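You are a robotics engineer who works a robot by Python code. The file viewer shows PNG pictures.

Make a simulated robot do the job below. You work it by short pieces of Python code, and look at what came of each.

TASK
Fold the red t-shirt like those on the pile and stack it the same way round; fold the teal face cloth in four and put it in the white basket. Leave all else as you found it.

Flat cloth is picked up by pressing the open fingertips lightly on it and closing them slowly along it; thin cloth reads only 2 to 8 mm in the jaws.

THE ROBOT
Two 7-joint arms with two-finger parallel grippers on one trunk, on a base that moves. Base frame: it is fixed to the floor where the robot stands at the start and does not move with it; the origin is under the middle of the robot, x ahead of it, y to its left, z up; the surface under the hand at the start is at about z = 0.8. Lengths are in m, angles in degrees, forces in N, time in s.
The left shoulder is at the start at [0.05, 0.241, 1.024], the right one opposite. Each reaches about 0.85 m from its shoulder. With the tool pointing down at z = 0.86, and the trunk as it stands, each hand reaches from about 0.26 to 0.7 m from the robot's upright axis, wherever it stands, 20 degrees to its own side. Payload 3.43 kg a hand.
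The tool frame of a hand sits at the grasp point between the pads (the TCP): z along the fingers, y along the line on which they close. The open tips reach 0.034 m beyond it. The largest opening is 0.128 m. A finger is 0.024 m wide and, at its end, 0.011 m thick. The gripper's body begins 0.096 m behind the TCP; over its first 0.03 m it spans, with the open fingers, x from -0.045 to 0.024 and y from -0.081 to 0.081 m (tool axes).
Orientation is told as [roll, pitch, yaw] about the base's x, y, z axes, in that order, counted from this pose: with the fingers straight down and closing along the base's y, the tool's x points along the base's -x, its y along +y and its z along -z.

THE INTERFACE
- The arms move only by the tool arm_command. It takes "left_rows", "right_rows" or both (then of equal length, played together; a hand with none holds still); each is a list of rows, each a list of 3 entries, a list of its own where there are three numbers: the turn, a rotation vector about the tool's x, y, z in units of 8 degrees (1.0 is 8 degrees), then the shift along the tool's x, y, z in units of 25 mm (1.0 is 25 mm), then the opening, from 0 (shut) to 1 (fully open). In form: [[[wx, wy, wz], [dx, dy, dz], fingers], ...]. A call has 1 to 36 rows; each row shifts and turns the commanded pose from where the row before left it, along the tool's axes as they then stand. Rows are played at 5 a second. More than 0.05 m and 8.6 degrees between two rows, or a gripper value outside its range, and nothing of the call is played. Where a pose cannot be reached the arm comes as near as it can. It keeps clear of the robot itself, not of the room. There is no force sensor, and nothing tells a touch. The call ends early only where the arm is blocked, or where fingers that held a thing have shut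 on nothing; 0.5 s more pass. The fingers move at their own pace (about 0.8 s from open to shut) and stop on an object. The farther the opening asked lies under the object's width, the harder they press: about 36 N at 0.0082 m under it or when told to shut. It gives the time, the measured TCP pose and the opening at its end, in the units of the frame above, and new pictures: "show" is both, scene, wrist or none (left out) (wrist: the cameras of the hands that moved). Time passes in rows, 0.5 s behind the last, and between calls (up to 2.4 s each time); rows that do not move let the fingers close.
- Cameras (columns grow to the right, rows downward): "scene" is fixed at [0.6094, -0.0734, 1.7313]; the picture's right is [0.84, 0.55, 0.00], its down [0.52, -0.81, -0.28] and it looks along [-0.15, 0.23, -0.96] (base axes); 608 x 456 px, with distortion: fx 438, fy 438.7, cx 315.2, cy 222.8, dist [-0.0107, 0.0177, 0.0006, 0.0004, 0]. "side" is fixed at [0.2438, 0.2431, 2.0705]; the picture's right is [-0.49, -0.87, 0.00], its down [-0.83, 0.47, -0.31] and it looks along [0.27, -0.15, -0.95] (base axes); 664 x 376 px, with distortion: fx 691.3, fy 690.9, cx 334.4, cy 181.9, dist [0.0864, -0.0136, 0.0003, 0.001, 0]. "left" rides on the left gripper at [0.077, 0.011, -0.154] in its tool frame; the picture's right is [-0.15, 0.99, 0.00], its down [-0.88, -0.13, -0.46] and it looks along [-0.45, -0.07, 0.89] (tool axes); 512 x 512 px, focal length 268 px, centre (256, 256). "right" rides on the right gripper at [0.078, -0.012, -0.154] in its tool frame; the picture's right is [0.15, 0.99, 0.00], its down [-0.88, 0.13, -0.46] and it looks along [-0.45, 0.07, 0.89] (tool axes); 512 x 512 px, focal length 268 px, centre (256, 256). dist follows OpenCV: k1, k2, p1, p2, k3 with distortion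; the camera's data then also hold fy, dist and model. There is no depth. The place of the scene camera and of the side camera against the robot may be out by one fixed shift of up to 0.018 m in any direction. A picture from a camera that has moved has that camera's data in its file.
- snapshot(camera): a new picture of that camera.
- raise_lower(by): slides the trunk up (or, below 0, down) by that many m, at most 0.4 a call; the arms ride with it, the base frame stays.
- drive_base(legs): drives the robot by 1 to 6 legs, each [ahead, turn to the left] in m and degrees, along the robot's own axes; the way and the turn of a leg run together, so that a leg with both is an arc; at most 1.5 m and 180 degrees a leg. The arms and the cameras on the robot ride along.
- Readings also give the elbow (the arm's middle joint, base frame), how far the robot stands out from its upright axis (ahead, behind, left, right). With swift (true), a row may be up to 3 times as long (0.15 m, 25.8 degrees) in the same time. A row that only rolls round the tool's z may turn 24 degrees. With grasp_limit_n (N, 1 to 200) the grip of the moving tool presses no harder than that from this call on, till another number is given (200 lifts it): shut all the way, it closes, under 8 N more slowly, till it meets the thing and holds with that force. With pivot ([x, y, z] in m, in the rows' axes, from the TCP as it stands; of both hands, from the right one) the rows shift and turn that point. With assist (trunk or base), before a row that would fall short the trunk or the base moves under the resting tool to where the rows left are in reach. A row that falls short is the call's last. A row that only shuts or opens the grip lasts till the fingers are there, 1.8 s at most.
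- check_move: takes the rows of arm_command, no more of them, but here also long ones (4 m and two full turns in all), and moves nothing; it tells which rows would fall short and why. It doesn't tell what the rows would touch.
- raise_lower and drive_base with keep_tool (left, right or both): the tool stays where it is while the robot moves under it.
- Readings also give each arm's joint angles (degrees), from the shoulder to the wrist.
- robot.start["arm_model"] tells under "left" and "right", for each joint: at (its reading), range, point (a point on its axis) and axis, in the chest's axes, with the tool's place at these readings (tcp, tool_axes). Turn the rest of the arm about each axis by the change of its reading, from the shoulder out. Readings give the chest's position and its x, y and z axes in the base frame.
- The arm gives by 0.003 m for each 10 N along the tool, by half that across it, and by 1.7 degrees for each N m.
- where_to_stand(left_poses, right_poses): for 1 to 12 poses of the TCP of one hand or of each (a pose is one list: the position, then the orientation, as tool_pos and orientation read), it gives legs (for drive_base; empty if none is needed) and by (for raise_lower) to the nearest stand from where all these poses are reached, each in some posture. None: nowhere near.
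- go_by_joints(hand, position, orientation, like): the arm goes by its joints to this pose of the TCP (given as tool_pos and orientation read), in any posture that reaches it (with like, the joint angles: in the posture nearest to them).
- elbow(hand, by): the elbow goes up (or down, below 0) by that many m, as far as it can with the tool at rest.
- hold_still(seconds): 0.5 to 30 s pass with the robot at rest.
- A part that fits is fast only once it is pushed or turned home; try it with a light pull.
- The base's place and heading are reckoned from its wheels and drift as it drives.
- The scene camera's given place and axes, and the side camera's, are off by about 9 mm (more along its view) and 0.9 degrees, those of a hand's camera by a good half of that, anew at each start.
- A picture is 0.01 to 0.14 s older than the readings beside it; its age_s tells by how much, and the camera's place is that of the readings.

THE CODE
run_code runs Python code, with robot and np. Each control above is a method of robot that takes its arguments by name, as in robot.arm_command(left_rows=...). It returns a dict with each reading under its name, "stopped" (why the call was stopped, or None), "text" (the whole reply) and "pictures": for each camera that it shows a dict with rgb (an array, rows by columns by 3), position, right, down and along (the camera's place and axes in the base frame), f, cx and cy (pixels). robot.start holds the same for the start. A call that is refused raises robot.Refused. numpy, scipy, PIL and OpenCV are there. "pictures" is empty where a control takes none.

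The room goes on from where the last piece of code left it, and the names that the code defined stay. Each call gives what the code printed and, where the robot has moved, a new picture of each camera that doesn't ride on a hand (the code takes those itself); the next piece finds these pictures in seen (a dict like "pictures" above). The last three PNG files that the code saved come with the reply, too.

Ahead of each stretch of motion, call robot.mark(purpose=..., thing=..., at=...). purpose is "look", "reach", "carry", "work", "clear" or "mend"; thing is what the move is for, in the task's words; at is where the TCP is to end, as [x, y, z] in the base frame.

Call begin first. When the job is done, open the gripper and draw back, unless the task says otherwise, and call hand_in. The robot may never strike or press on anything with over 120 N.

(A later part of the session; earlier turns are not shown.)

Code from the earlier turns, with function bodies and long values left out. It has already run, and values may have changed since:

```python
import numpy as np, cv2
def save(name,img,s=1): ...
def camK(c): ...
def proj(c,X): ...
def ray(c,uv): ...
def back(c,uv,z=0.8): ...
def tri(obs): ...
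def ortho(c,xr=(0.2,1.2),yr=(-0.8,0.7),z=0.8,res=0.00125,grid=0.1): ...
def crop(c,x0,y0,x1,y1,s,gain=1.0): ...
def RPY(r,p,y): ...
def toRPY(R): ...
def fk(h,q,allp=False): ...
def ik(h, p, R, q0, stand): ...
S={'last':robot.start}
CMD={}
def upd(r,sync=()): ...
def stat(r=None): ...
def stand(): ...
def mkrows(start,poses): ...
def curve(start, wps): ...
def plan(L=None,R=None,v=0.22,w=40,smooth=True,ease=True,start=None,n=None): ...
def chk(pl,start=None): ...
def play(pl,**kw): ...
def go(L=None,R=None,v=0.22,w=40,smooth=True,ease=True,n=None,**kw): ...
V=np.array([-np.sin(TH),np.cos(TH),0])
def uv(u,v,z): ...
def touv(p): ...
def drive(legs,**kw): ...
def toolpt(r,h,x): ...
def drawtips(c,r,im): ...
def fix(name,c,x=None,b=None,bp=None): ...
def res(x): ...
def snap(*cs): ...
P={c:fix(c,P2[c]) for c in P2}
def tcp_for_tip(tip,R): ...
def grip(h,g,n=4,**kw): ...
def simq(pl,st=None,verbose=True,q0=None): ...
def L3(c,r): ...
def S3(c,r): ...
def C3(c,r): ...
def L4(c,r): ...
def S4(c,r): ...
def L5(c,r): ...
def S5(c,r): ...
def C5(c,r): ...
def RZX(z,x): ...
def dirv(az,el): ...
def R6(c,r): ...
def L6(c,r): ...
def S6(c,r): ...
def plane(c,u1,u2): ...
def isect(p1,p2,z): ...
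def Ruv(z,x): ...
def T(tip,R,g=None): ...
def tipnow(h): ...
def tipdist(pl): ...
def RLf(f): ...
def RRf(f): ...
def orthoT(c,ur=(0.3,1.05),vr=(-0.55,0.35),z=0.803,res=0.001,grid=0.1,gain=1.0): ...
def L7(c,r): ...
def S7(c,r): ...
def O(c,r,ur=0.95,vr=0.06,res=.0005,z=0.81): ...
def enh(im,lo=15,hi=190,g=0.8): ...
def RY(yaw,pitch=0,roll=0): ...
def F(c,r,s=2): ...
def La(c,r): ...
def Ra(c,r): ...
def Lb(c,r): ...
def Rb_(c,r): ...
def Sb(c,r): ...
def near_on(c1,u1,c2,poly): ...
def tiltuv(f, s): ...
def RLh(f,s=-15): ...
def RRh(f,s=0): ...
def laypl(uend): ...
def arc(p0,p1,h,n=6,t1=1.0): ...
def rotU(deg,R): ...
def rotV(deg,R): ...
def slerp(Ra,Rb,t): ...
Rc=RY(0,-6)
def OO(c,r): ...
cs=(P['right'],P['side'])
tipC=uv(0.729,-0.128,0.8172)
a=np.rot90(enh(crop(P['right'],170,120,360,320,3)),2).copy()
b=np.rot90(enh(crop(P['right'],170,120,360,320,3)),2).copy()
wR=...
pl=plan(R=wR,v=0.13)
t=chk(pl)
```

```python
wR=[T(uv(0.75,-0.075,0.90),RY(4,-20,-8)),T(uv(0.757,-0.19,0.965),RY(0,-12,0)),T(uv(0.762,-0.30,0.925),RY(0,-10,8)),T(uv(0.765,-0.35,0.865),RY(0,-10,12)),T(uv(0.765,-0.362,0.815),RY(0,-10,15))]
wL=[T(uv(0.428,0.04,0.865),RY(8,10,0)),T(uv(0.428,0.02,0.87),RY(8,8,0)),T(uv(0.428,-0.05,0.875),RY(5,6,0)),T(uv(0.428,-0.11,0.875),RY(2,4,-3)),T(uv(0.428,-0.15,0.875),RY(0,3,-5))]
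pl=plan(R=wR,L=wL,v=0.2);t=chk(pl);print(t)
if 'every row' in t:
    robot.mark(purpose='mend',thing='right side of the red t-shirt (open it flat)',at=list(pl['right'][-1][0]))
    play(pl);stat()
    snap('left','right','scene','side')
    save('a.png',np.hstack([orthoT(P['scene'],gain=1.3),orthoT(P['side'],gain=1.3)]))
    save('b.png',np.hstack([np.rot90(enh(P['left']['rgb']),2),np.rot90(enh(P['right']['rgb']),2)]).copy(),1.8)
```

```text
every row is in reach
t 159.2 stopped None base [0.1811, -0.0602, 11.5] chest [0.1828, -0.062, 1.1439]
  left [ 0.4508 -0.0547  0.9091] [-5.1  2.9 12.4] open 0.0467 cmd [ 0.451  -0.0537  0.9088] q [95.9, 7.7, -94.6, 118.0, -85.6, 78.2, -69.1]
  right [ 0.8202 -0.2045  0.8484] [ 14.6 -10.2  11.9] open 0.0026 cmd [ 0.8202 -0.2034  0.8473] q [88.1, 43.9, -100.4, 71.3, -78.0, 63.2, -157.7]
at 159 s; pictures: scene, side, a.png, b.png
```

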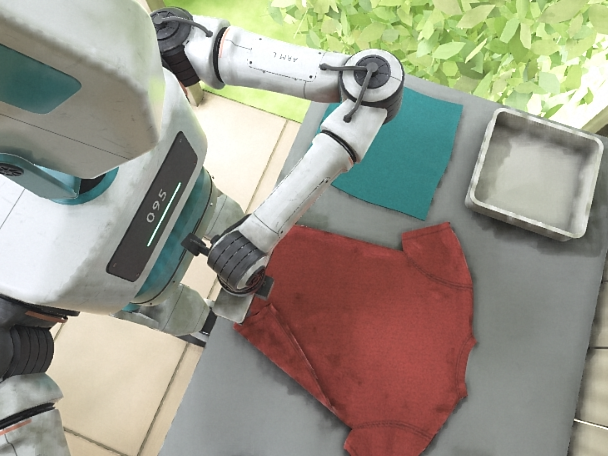

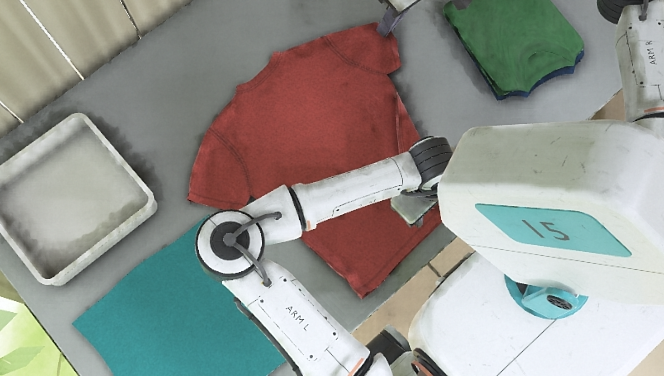

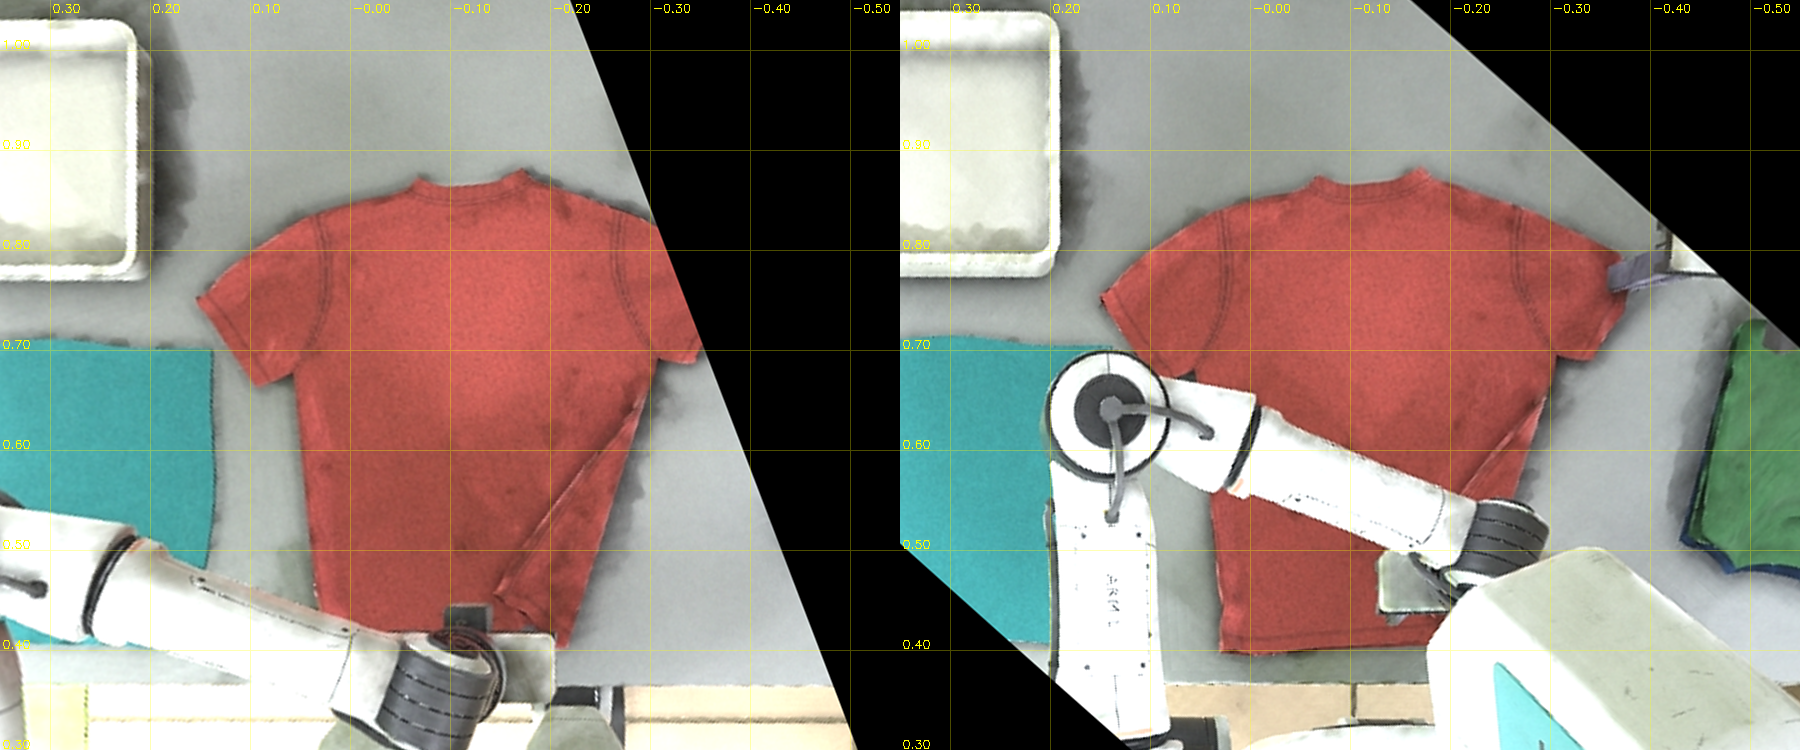

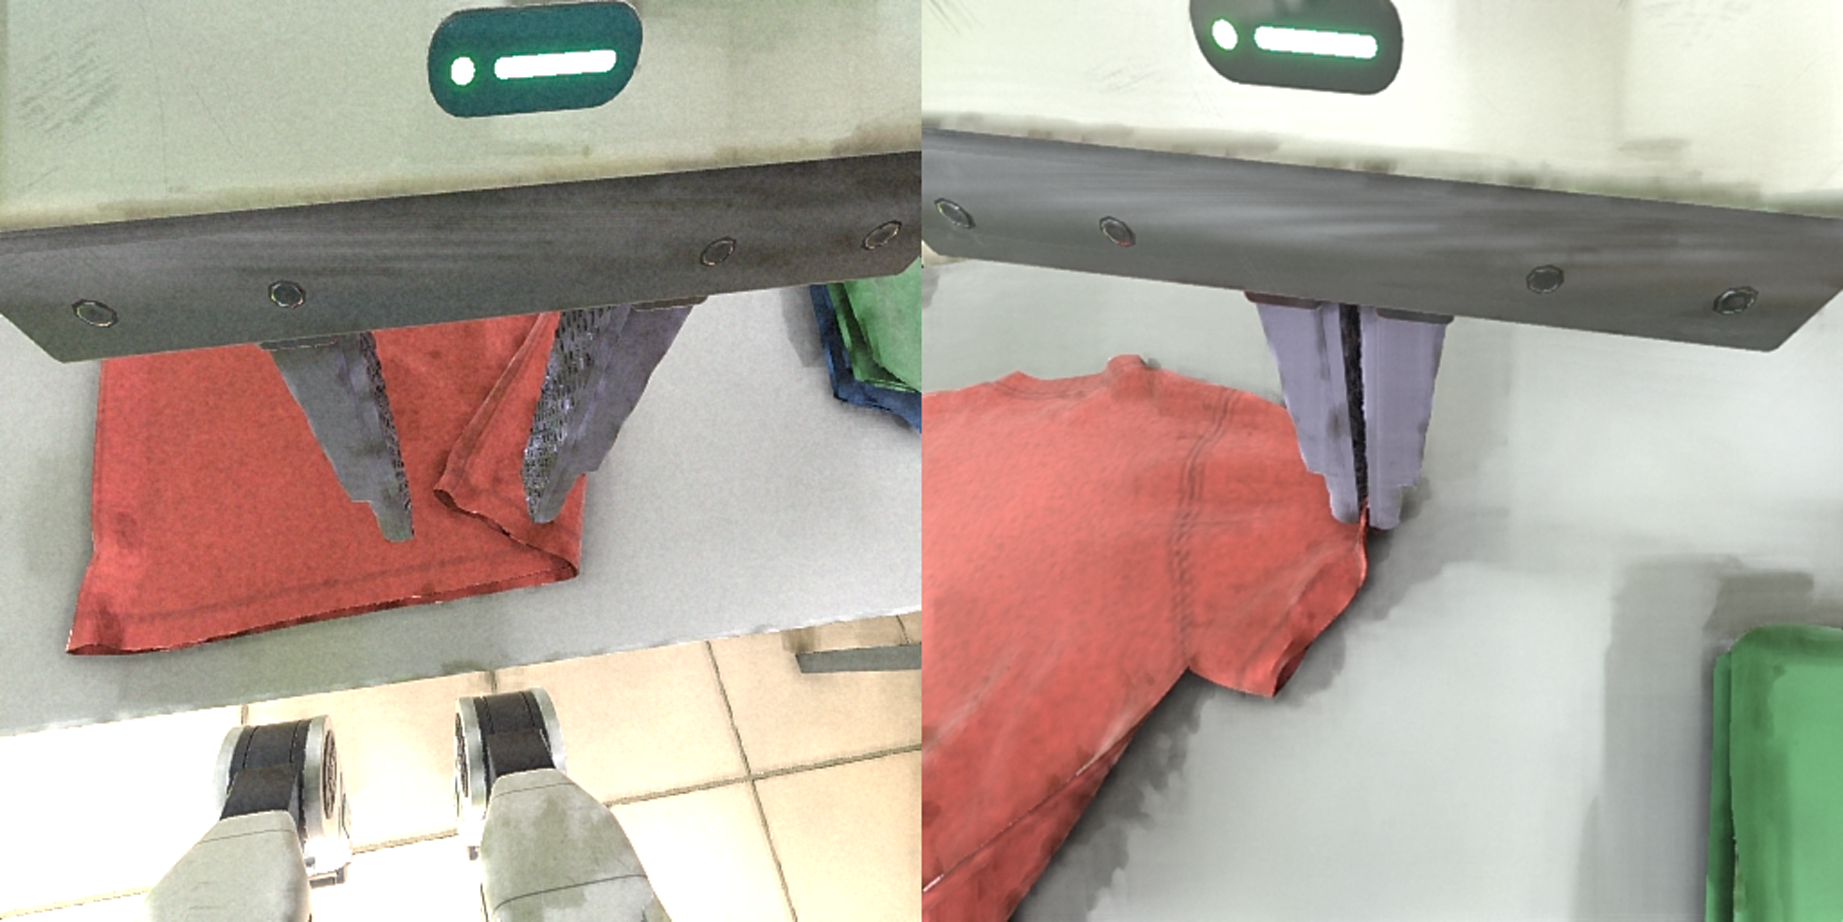

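```python
X,e=tri([(P['left'],F(437,490,1.8)),(P['scene'],proj(P['scene'],uv(0.453,-0.145,0.803)))]);print(touv(X),e)
for z in (0.81,0.815): print([np.round(touv(back(P['left'],F(*p,1.8),z)),3) for p in ((437,490),(450,455),(490,390),(578,573),(68,652))])
```

```text
[ 0.45586321 -0.14488579  0.8212397 ] [0.0011396568414680935, 0.0011396568414680868]
[array([ 0.461, -0.145,  0.81 ]), array([ 0.481, -0.155,  0.81 ]), array([ 0.524, -0.186,  0.81 ]), array([ 0.406, -0.214,  0.81 ]), array([0.399, 0.032, 0.81 ])]
[array([ 0.459, -0.144,  0.815]), array([ 0.479, -0.154,  0.815]), array([ 0.521, -0.184,  0.815]), array([ 0.405, -0.212,  0.815]), array([0.398, 0.029, 0.815])]
at 159 s; pictures: none, as the robot has not moved
```

```python
Rg=RY(-30,0)
tipC=uv(0.467,-0.160,0.809)
robot.mark(purpose='mend',thing='right hem corner of the red t-shirt',at=list(tcp_for_tip(tipC,Rg)))
go(L=[T(tipC+[0,0,0.025],Rg,0.3),T(tipC,Rg,0.3)],v=[0.15,0.06])
snap('left');a=np.rot90(enh(crop(P['left'],150,120,340,320,3)),2).copy()
go(L=[(CMD['left'][0]-Rg[:,1]*0.01,None,0.0)],n=4,ease=False);stat()
snap('left');b=np.rot90(enh(crop(P['left'],150,120,340,320,3)),2).copy()
if S['last']['left_opening']>0.001:
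    go(L=[T(uv(0.45,-0.185,0.842),RY(-20,0,-4))],v=0.1);stat()
snap('left');save('b.png',np.hstack([a,b,np.rot90(enh(crop(P['left'],150,120,340,320,3)),2)]).copy())
```

```text
t 162.1 stopped None base [0.1811, -0.0602, 11.5] chest [0.1828, -0.062, 1.1439]
  left [ 0.4873 -0.0688  0.8436] [  0.1  -0.1 -17.7] open 0.0026 cmd [ 0.4871 -0.0681  0.843 ] q [90.7, -0.2, -102.3, 105.9, -92.9, 78.0, -102.6]
  right [ 0.8203 -0.2046  0.8486] [ 14.8 -10.1  12.2] open 0.0026 cmd [ 0.8202 -0.2034  0.8473] q [88.0, 43.8, -100.2, 71.0, -77.7, 63.4, -158.4]
t 163.2 stopped None base [0.1811, -0.0602, 11.5] chest [0.1828, -0.062, 1.1438]
  left [ 0.4793 -0.0846  0.8763] [-4.2 -0.1 -7.6] open 0.0026 cmd [ 0.4791 -0.0842  0.8759] q [92.1, 0.9, -97.6, 108.2, -90.3, 77.9, -91.8]
  right [ 0.8203 -0.2046  0.8486] [ 14.8 -10.1  12.2] open 0.0026 cmd [ 0.8202 -0.2034  0.8473] q [88.0, 43.8, -100.2, 71.0, -77.7, 63.4, -158.4]
at 163 s; pictures: scene, side, b.png
```

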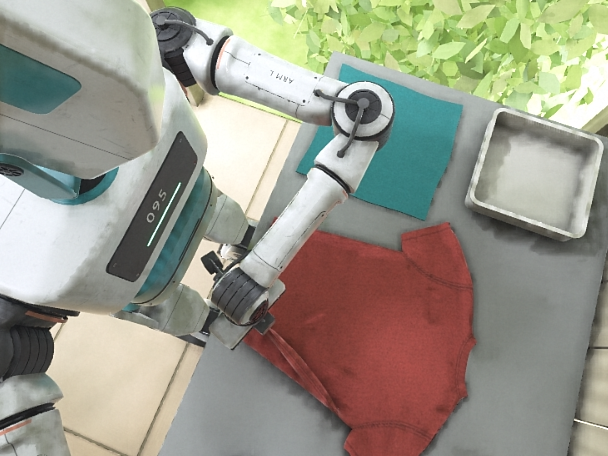

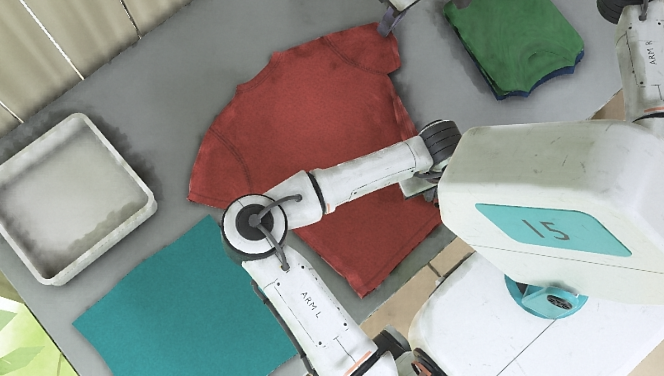

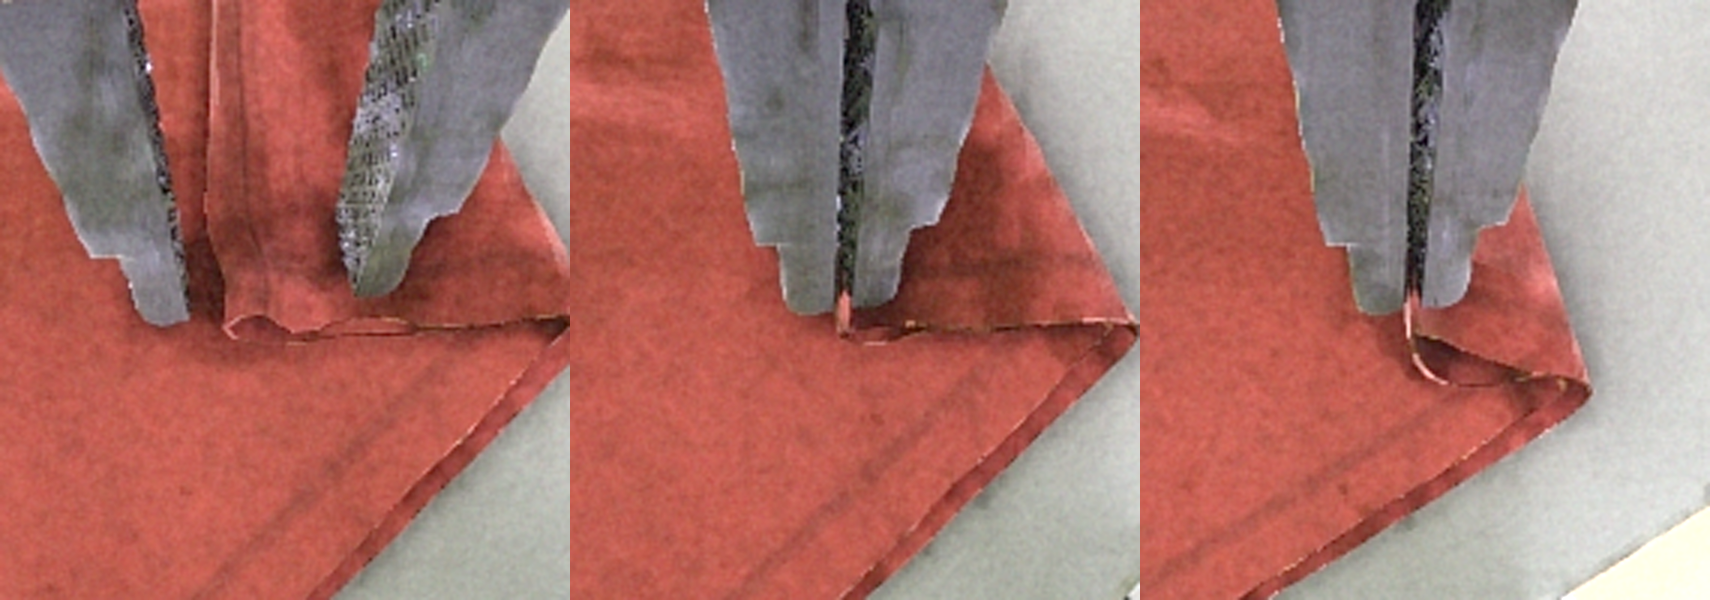

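```python
Lo=rotU(-14,RY(-4,0))
pl1=plan(L=[T(uv(0.432,-0.235,0.852),rotU(-10,RY(-10,0))),T(uv(0.424,-0.274,0.822),Lo)],v=0.1)
st={'left':list(pl1['left'][-1]),'right':CMD['right']}
Lend=rotU(-32,RY(0,0));Rend=RY(6,-24,-20)
wL=[T(p,slerp(Lo,Lend,t)) for p,t in arc(uv(0.424,-0.274,0.822),uv(0.421,-0.199,0.817),0.028)]
wR=[T(p,slerp(CMD['right'][1],Rend,t)) for p,t in arc(tipnow('right'),uv(0.756,-0.092,0.821),0.112)]
pl2=plan(L=wL,R=wR,v=0.16,start=st)
full={'left':pl1['left']+pl2['left'],'right':[tuple(CMD['right'])]*len(pl1['left'])+pl2['right']}
t=chk(full);print(t)
if 'every row' in t:
    play(pl1);snap('scene');a=orthoT(P['scene'],gain=1.3)
    robot.mark(purpose='work',thing='right side of the red t-shirt (fold in)',at=list(pl2['right'][-1][0]))
    play(pl2);stat()
    snap('left','right','scene','side')
    save('a.png',np.hstack([orthoT(P['scene'],gain=1.3),orthoT(P['side'],gain=1.3)]));save('c.png',a)
    save('b.png',np.hstack([np.rot90(enh(P['left']['rgb']),2),np.rot90(enh(P['right']['rgb']),2)]).copy(),1.8)
```

```text
every row is in reach
t 168.6 stopped None base [0.1811, -0.0602, 11.5] chest [0.1828, -0.0623, 1.1431]
  left [ 0.4495 -0.0896  0.8462] [-32.    0.   12.3] open 0.0026 cmd [ 0.4496 -0.0887  0.8458] q [80.1, 20.3, -103.1, 129.1, -121.8, 54.0, -62.8]
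  right [0.7426 0.0738 0.8505] [-19.9 -24.4  18.2] open 0.0026 cmd [0.7425 0.0755 0.8502] q [94.3, -11.8, -116.8, 60.2, -102.7, 77.6, -105.8]
at 169 s; pictures: scene, side, a.png, c.png, b.png
```

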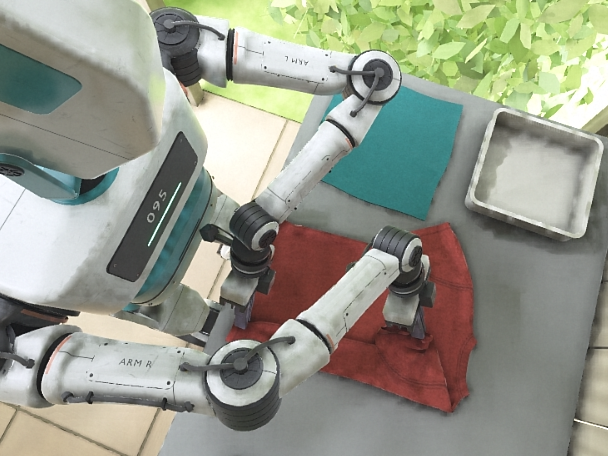

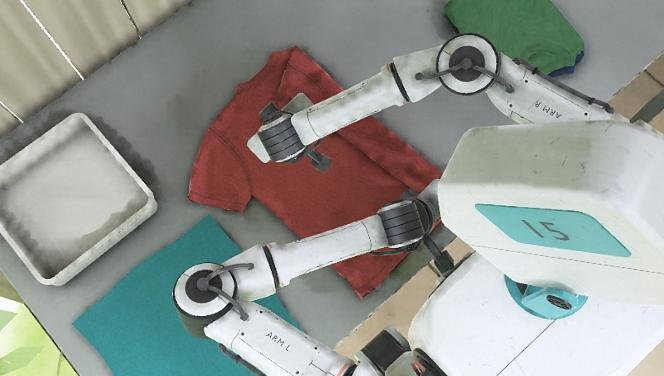

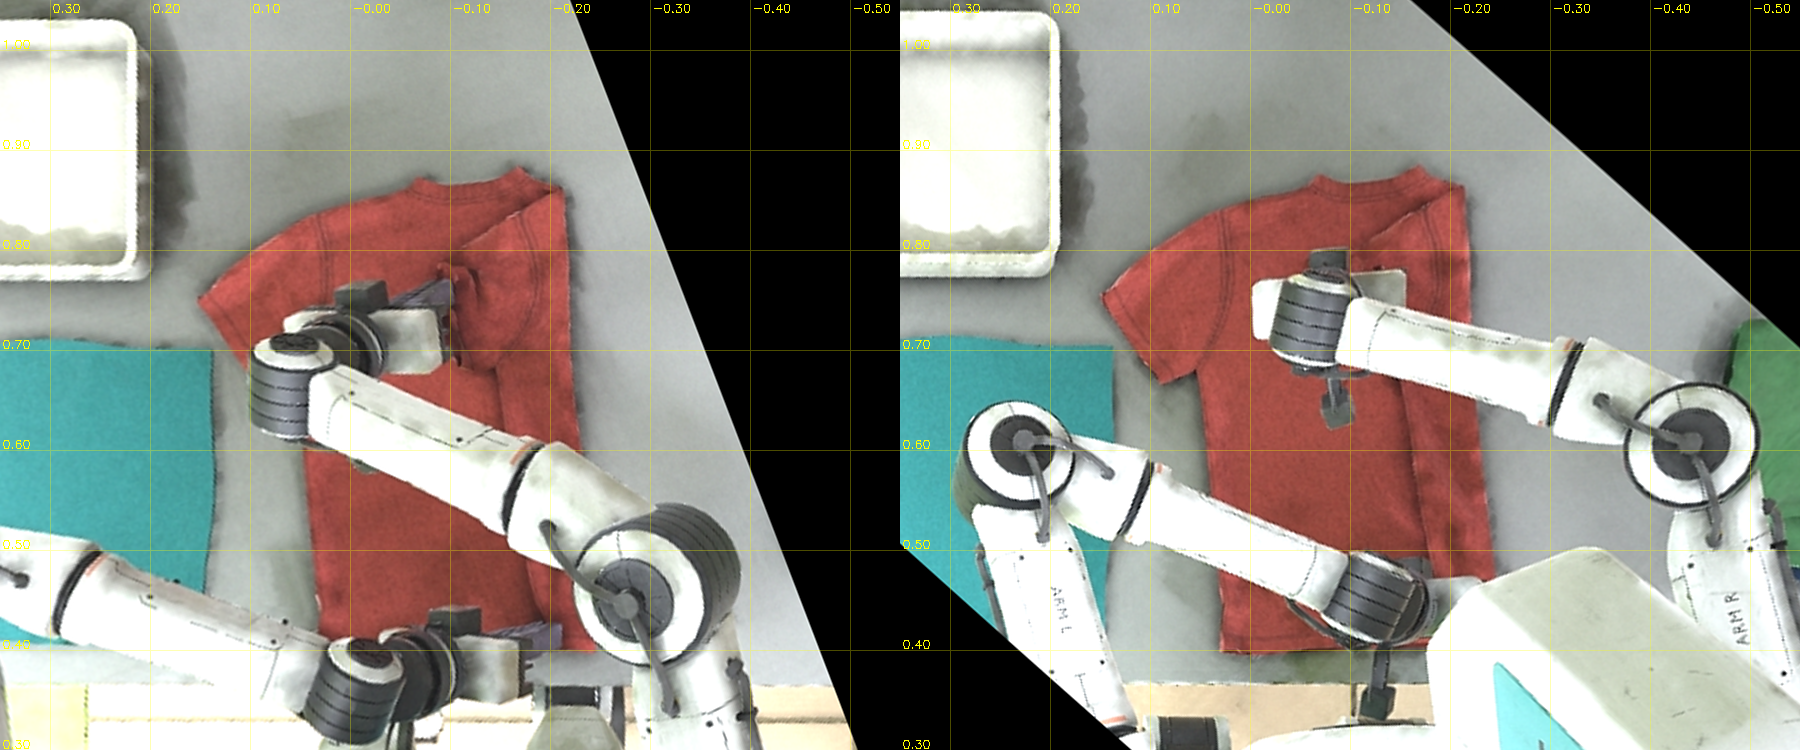

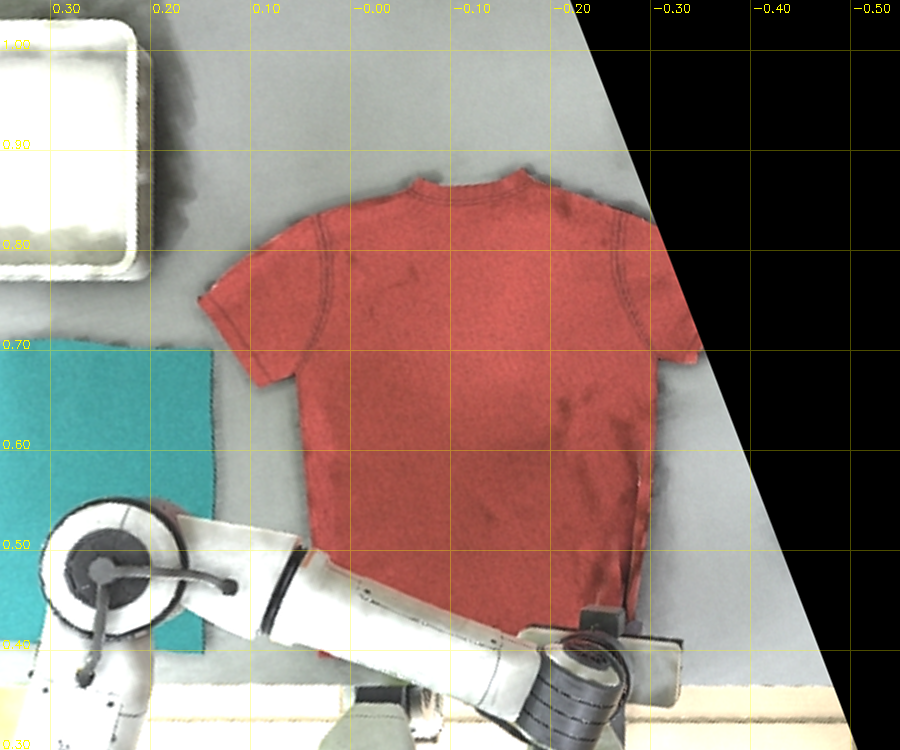

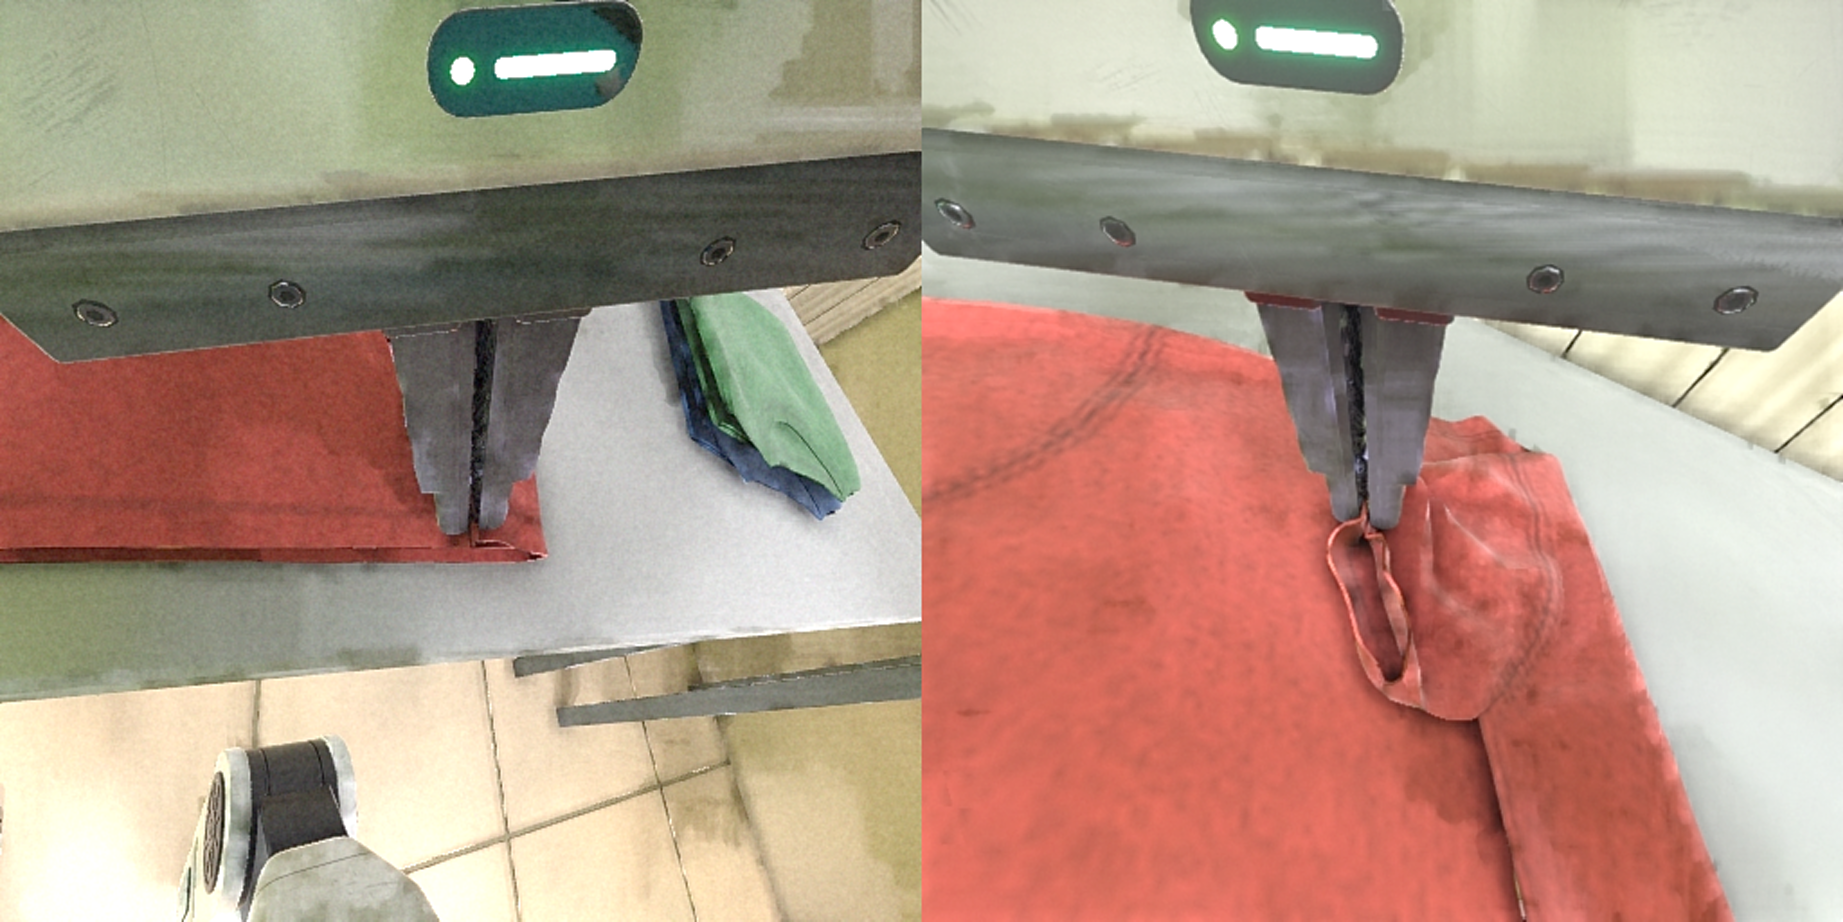

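```python
go(L=[T(uv(0.421,-0.182,0.817),Lend)],R=[T(uv(0.756,-0.086,0.821),Rend)],v=0.05)
robot.mark(purpose='clear',thing='right side of the red t-shirt',at=list(uv(0.72,-0.02,0.9)))
go(L=[T(uv(0.421,-0.18,0.824),Lend,0.2)],R=[T(uv(0.75,-0.084,0.825),Rend,0.2)],n=3,ease=False)
wR=[T(uv(0.742,-0.04,0.825),RY(12,-26,-14),0.2),T(uv(0.725,0.01,0.87),RY(26,-30,-5),0.3),T(uv(0.712,0.075,0.88),RY(38,-32,0),0.36)]
wL=[T(uv(0.421,-0.14,0.828),rotU(-28,RY(0,2)),0.2),T(uv(0.424,-0.06,0.865),rotU(-12,RY(0,6)),0.3),T(uv(0.425,0.02,0.86),RY(2,9,0),0.36)]
pl=plan(L=wL,R=wR,v=[0.1,0.2,0.2]);t=chk(pl);print(t)
if 'every row' in t:
    robot.mark(purpose='reach',thing='left sleeve and hem corner of the red t-shirt',at=list(uv(0.72,0.11,0.835)))
    play(pl);stat()
    snap('left','right','scene','side')
    save('a.png',np.hstack([orthoT(P['scene'],gain=1.3),orthoT(P['side'],gain=1.3)]))
    save('b.png',np.hstack([np.rot90(enh(P['left']['rgb']),2),np.rot90(enh(P['right']['rgb']),2)]).copy(),1.8)
```

```text
every row is in reach
t 172.7 stopped None base [0.1811, -0.0602, 11.5] chest [0.1828, -0.0621, 1.1439]
  left [0.4156 0.1094 0.8937] [-0.1  9.  14.5] open 0.0445 cmd [0.4165 0.1099 0.8936] q [100.6, 38.7, -104.6, 134.1, -80.4, 77.5, -84.4]
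  right [0.6692 0.2079 0.9098] [  0.  -31.9  50.4] open 0.0448 cmd [0.6689 0.2088 0.9088] q [97.3, -5.6, -105.6, 75.1, -103.3, 53.2, -129.8]
at 173 s; pictures: scene, side, a.png, b.png
```

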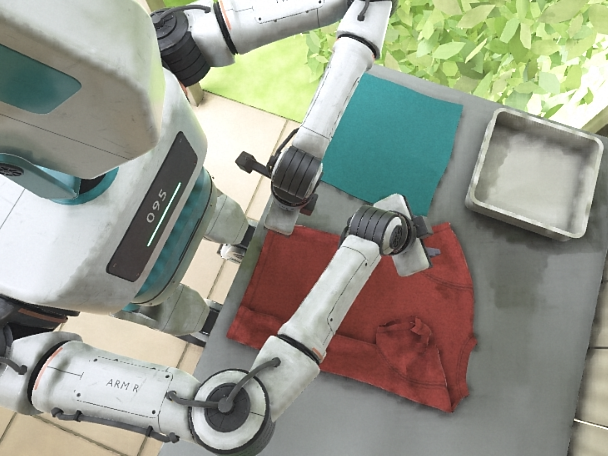

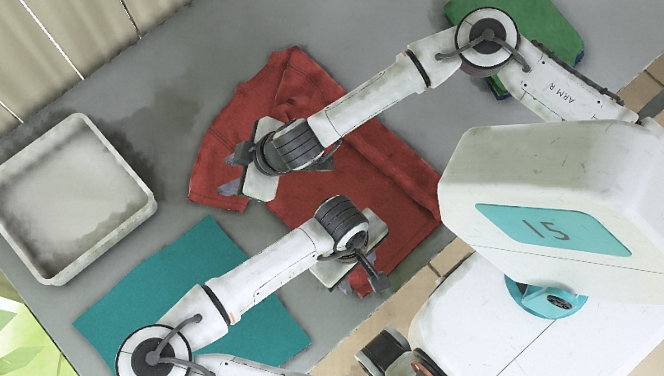

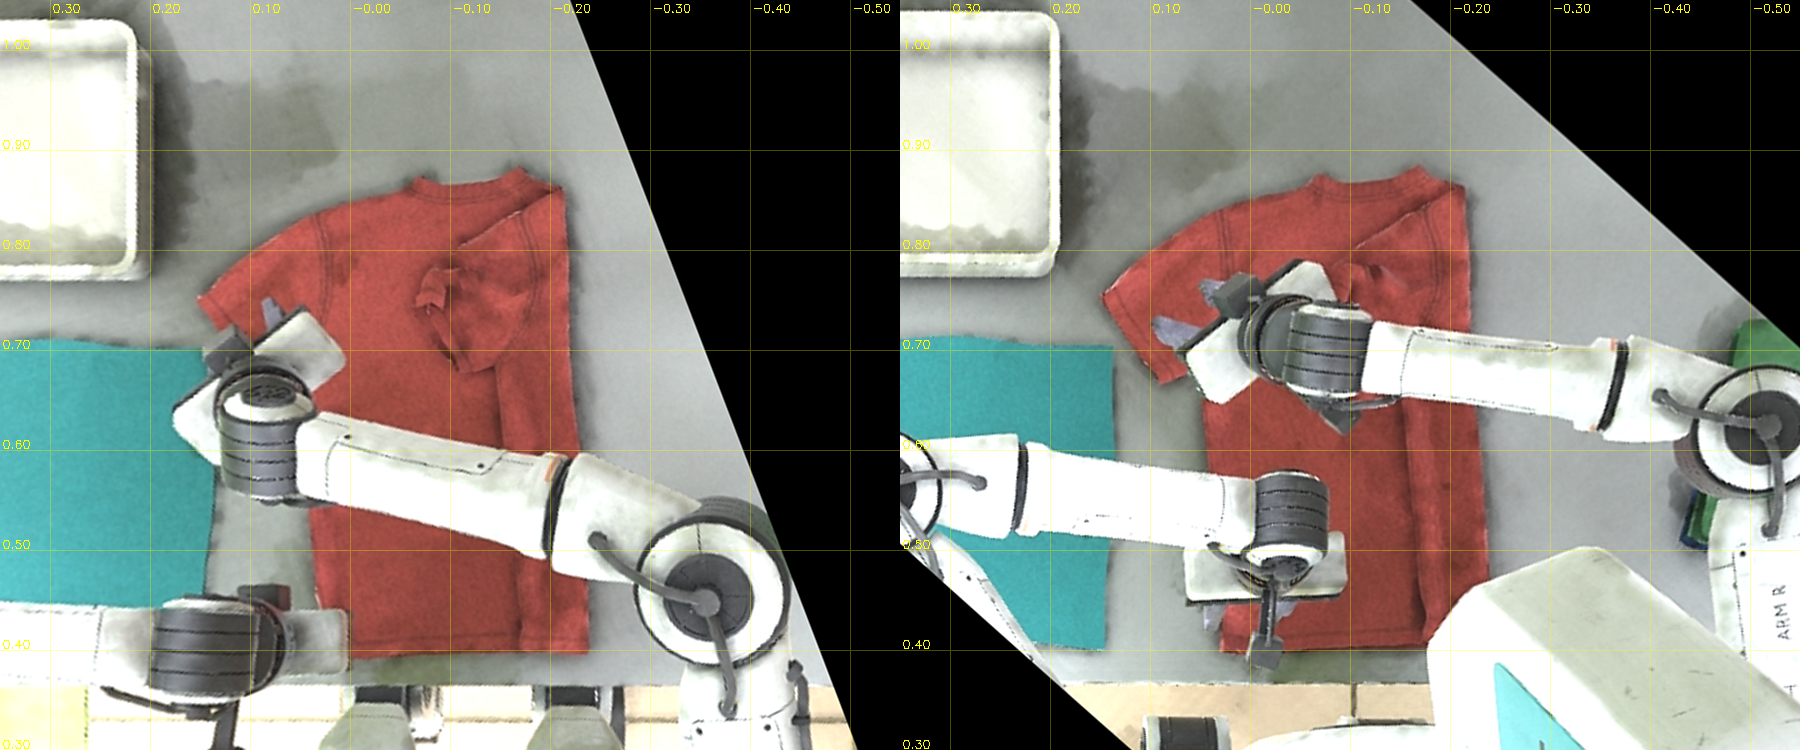

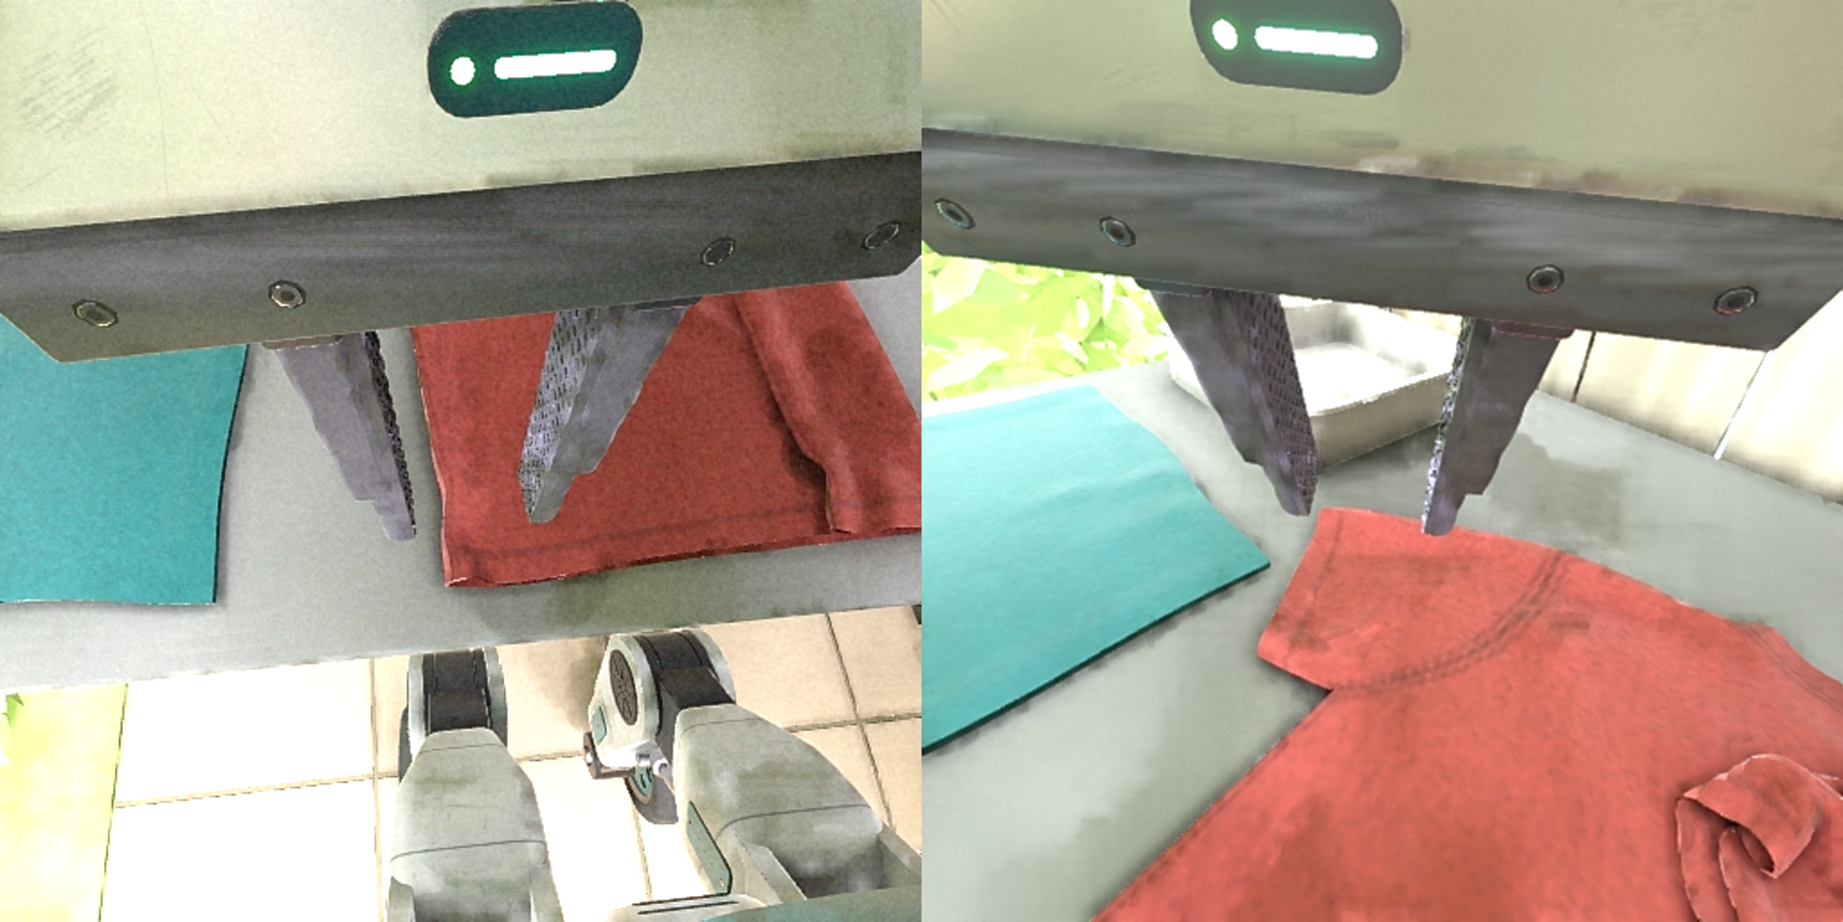

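```python
P14=dict(P)
save('a.png',np.rot90(enh(crop(P['right'],0,0,120,120,8)),2).copy())
save('b.png',np.hstack([orthoT(c,(0.65,0.85),(-0.22,-0.02),0.812,0.0003,0.05,1.6) for c in (P['scene'],P['side'],P['right'])]))
for p in ((1325-921,508),(1258-921,655),(1330-921,690),(1560-921,552),(1268-921,567)):
    print(p,np.round(touv(back(P['right'],F(*p,1.8),0.806)),4))
for p in ((446,585),(440,490),(413,330),(832,530)):
    print(p,np.round(touv(back(P['left'],F(*p,1.8),0.805)),4))
```

```text
(404, 508) [0.7575 0.1568 0.806 ]
(337, 655) [0.6654 0.0911 0.806 ]
(409, 690) [0.6786 0.0565 0.806 ]
(639, 552) [0.8405 0.0332 0.806 ]
(347, 567) [0.6998 0.1349 0.806 ]
(446, 585) [0.3965 0.0317 0.805 ]
(440, 490) [0.4459 0.0304 0.805 ]
(413, 330) [0.546  0.0377 0.805 ]
(832, 530) [ 0.4041 -0.1745  0.805 ]
at 173 s; pictures: a.png
```

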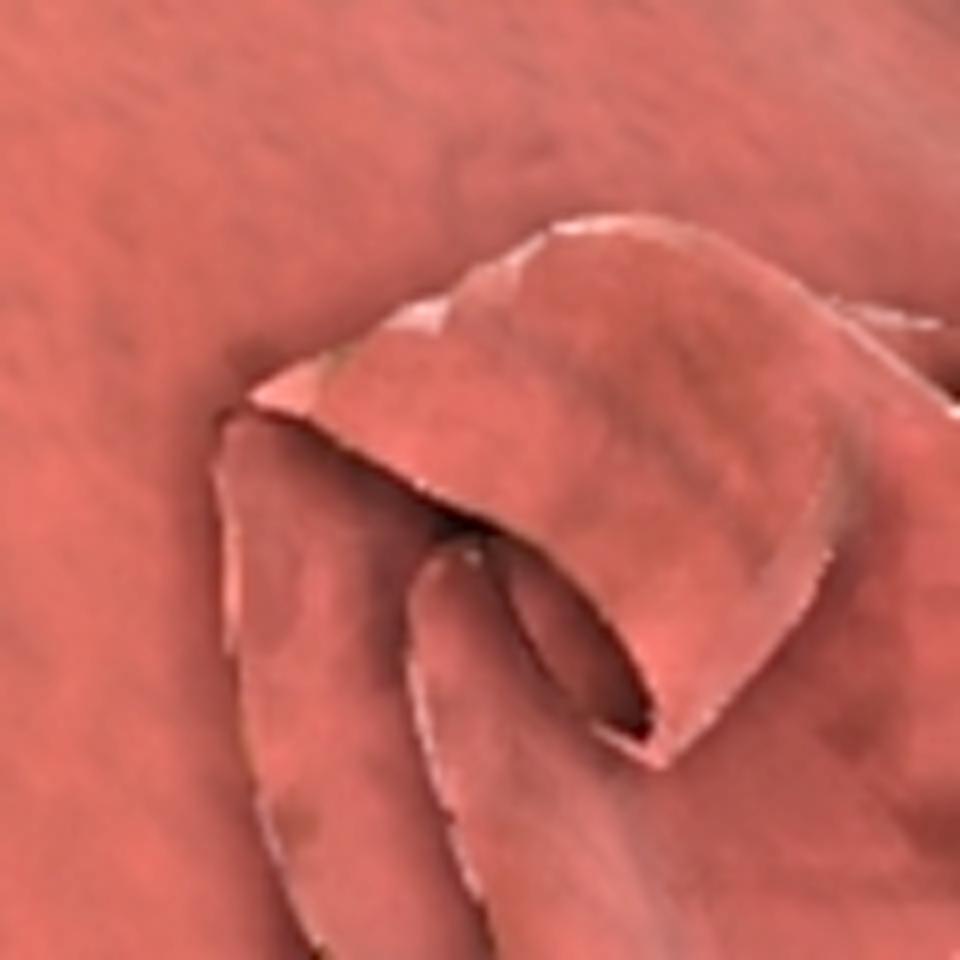

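```python
RRc=RY(36,-31,-2);RLc=RY(1,6,-2)
tR=uv(0.7435,0.131,0.8062);tL=uv(0.4145,0.0185,0.8015)
pl=plan(L=[T(tL+[0,0,0.025],RLc,0.31),T(tL,RLc,0.31)],R=[T(tR+[0,0,0.025]-uv(.004,.004,0),RRc,0.3),T(tR,RRc,0.3)],v=[0.15,0.05]);t=chk(pl);print(t)
if 'every row' in t:
    play(pl);stat()
    snap('left','right')
    save('b.png',np.hstack([np.rot90(enh(crop(P[h],130,110,380,330,3.5)),2) for h in ('left','right')]).copy())
```

```text
right hand would fall short: row 3, 4, 5, 6 (row 3: the arm would meet the robot's body; short by 0.01 m and 1.0 degrees; no clear posture reaches the last pose from here; it does with the tool turned by [14.0, 0.0, 6.0] degrees about the base axes; with assist the robot looks for a place from which the rows are in reach)
at 173 s; pictures: scene, side
```

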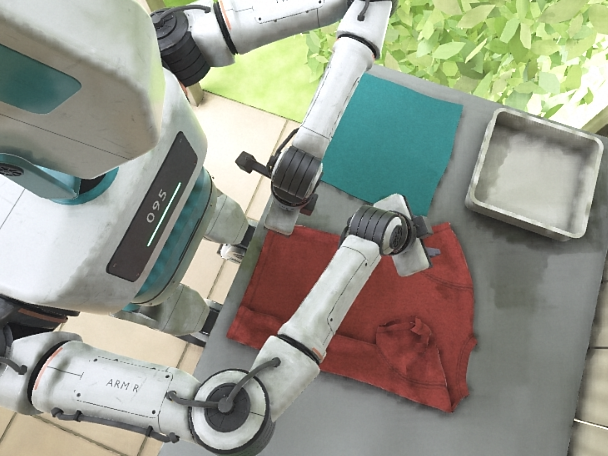

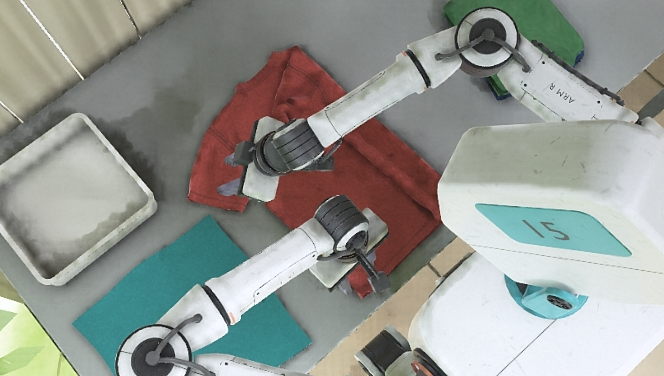

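```python
for yw,pt in ((42,-34),(43,-37),(46,-38)):
    RRc=RY(yw,pt,-1.5);tR=uv(0.7435,0.1315,0.8015+0.0105*np.sin(np.radians(-pt)))
    pl=plan(L=[T(tL+[0,0,0.025],RLc,0.31),T(tL,RLc,0.31)],R=[T(tR+[0,0,0.025]-uv(.004,.004,0),RRc,0.3),T(tR,RRc,0.3)],v=[0.15,0.05]);t=chk(pl);print(yw,pt,t[:100])
    if 'every row' in t: break
if 'every row' in t:
    play(pl);stat()
    snap('left','right')
    save('b.png',np.hstack([np.rot90(enh(crop(P[h],130,110,380,330,3.5)),2) for h in ('left','right')]).copy())
```

```text
42 -34 every row is in reach
t 175.0 stopped None base [0.1811, -0.0602, 11.5] chest [0.1824, -0.0622, 1.1439]
  left [0.4036 0.1058 0.8357] [-2.1  5.8 13.5] open 0.0406 cmd [0.4046 0.1069 0.8353] q [93.3, 38.3, -111.3, 137.2, -97.0, 71.9, -79.3]
  right [0.6875 0.2682 0.8373] [ -1.5 -34.1  54.1] open 0.0394 cmd [0.6876 0.2696 0.8355] q [78.7, -17.5, -97.1, 50.1, -116.2, 51.4, -144.8]
at 175 s; pictures: scene, side, b.png
```

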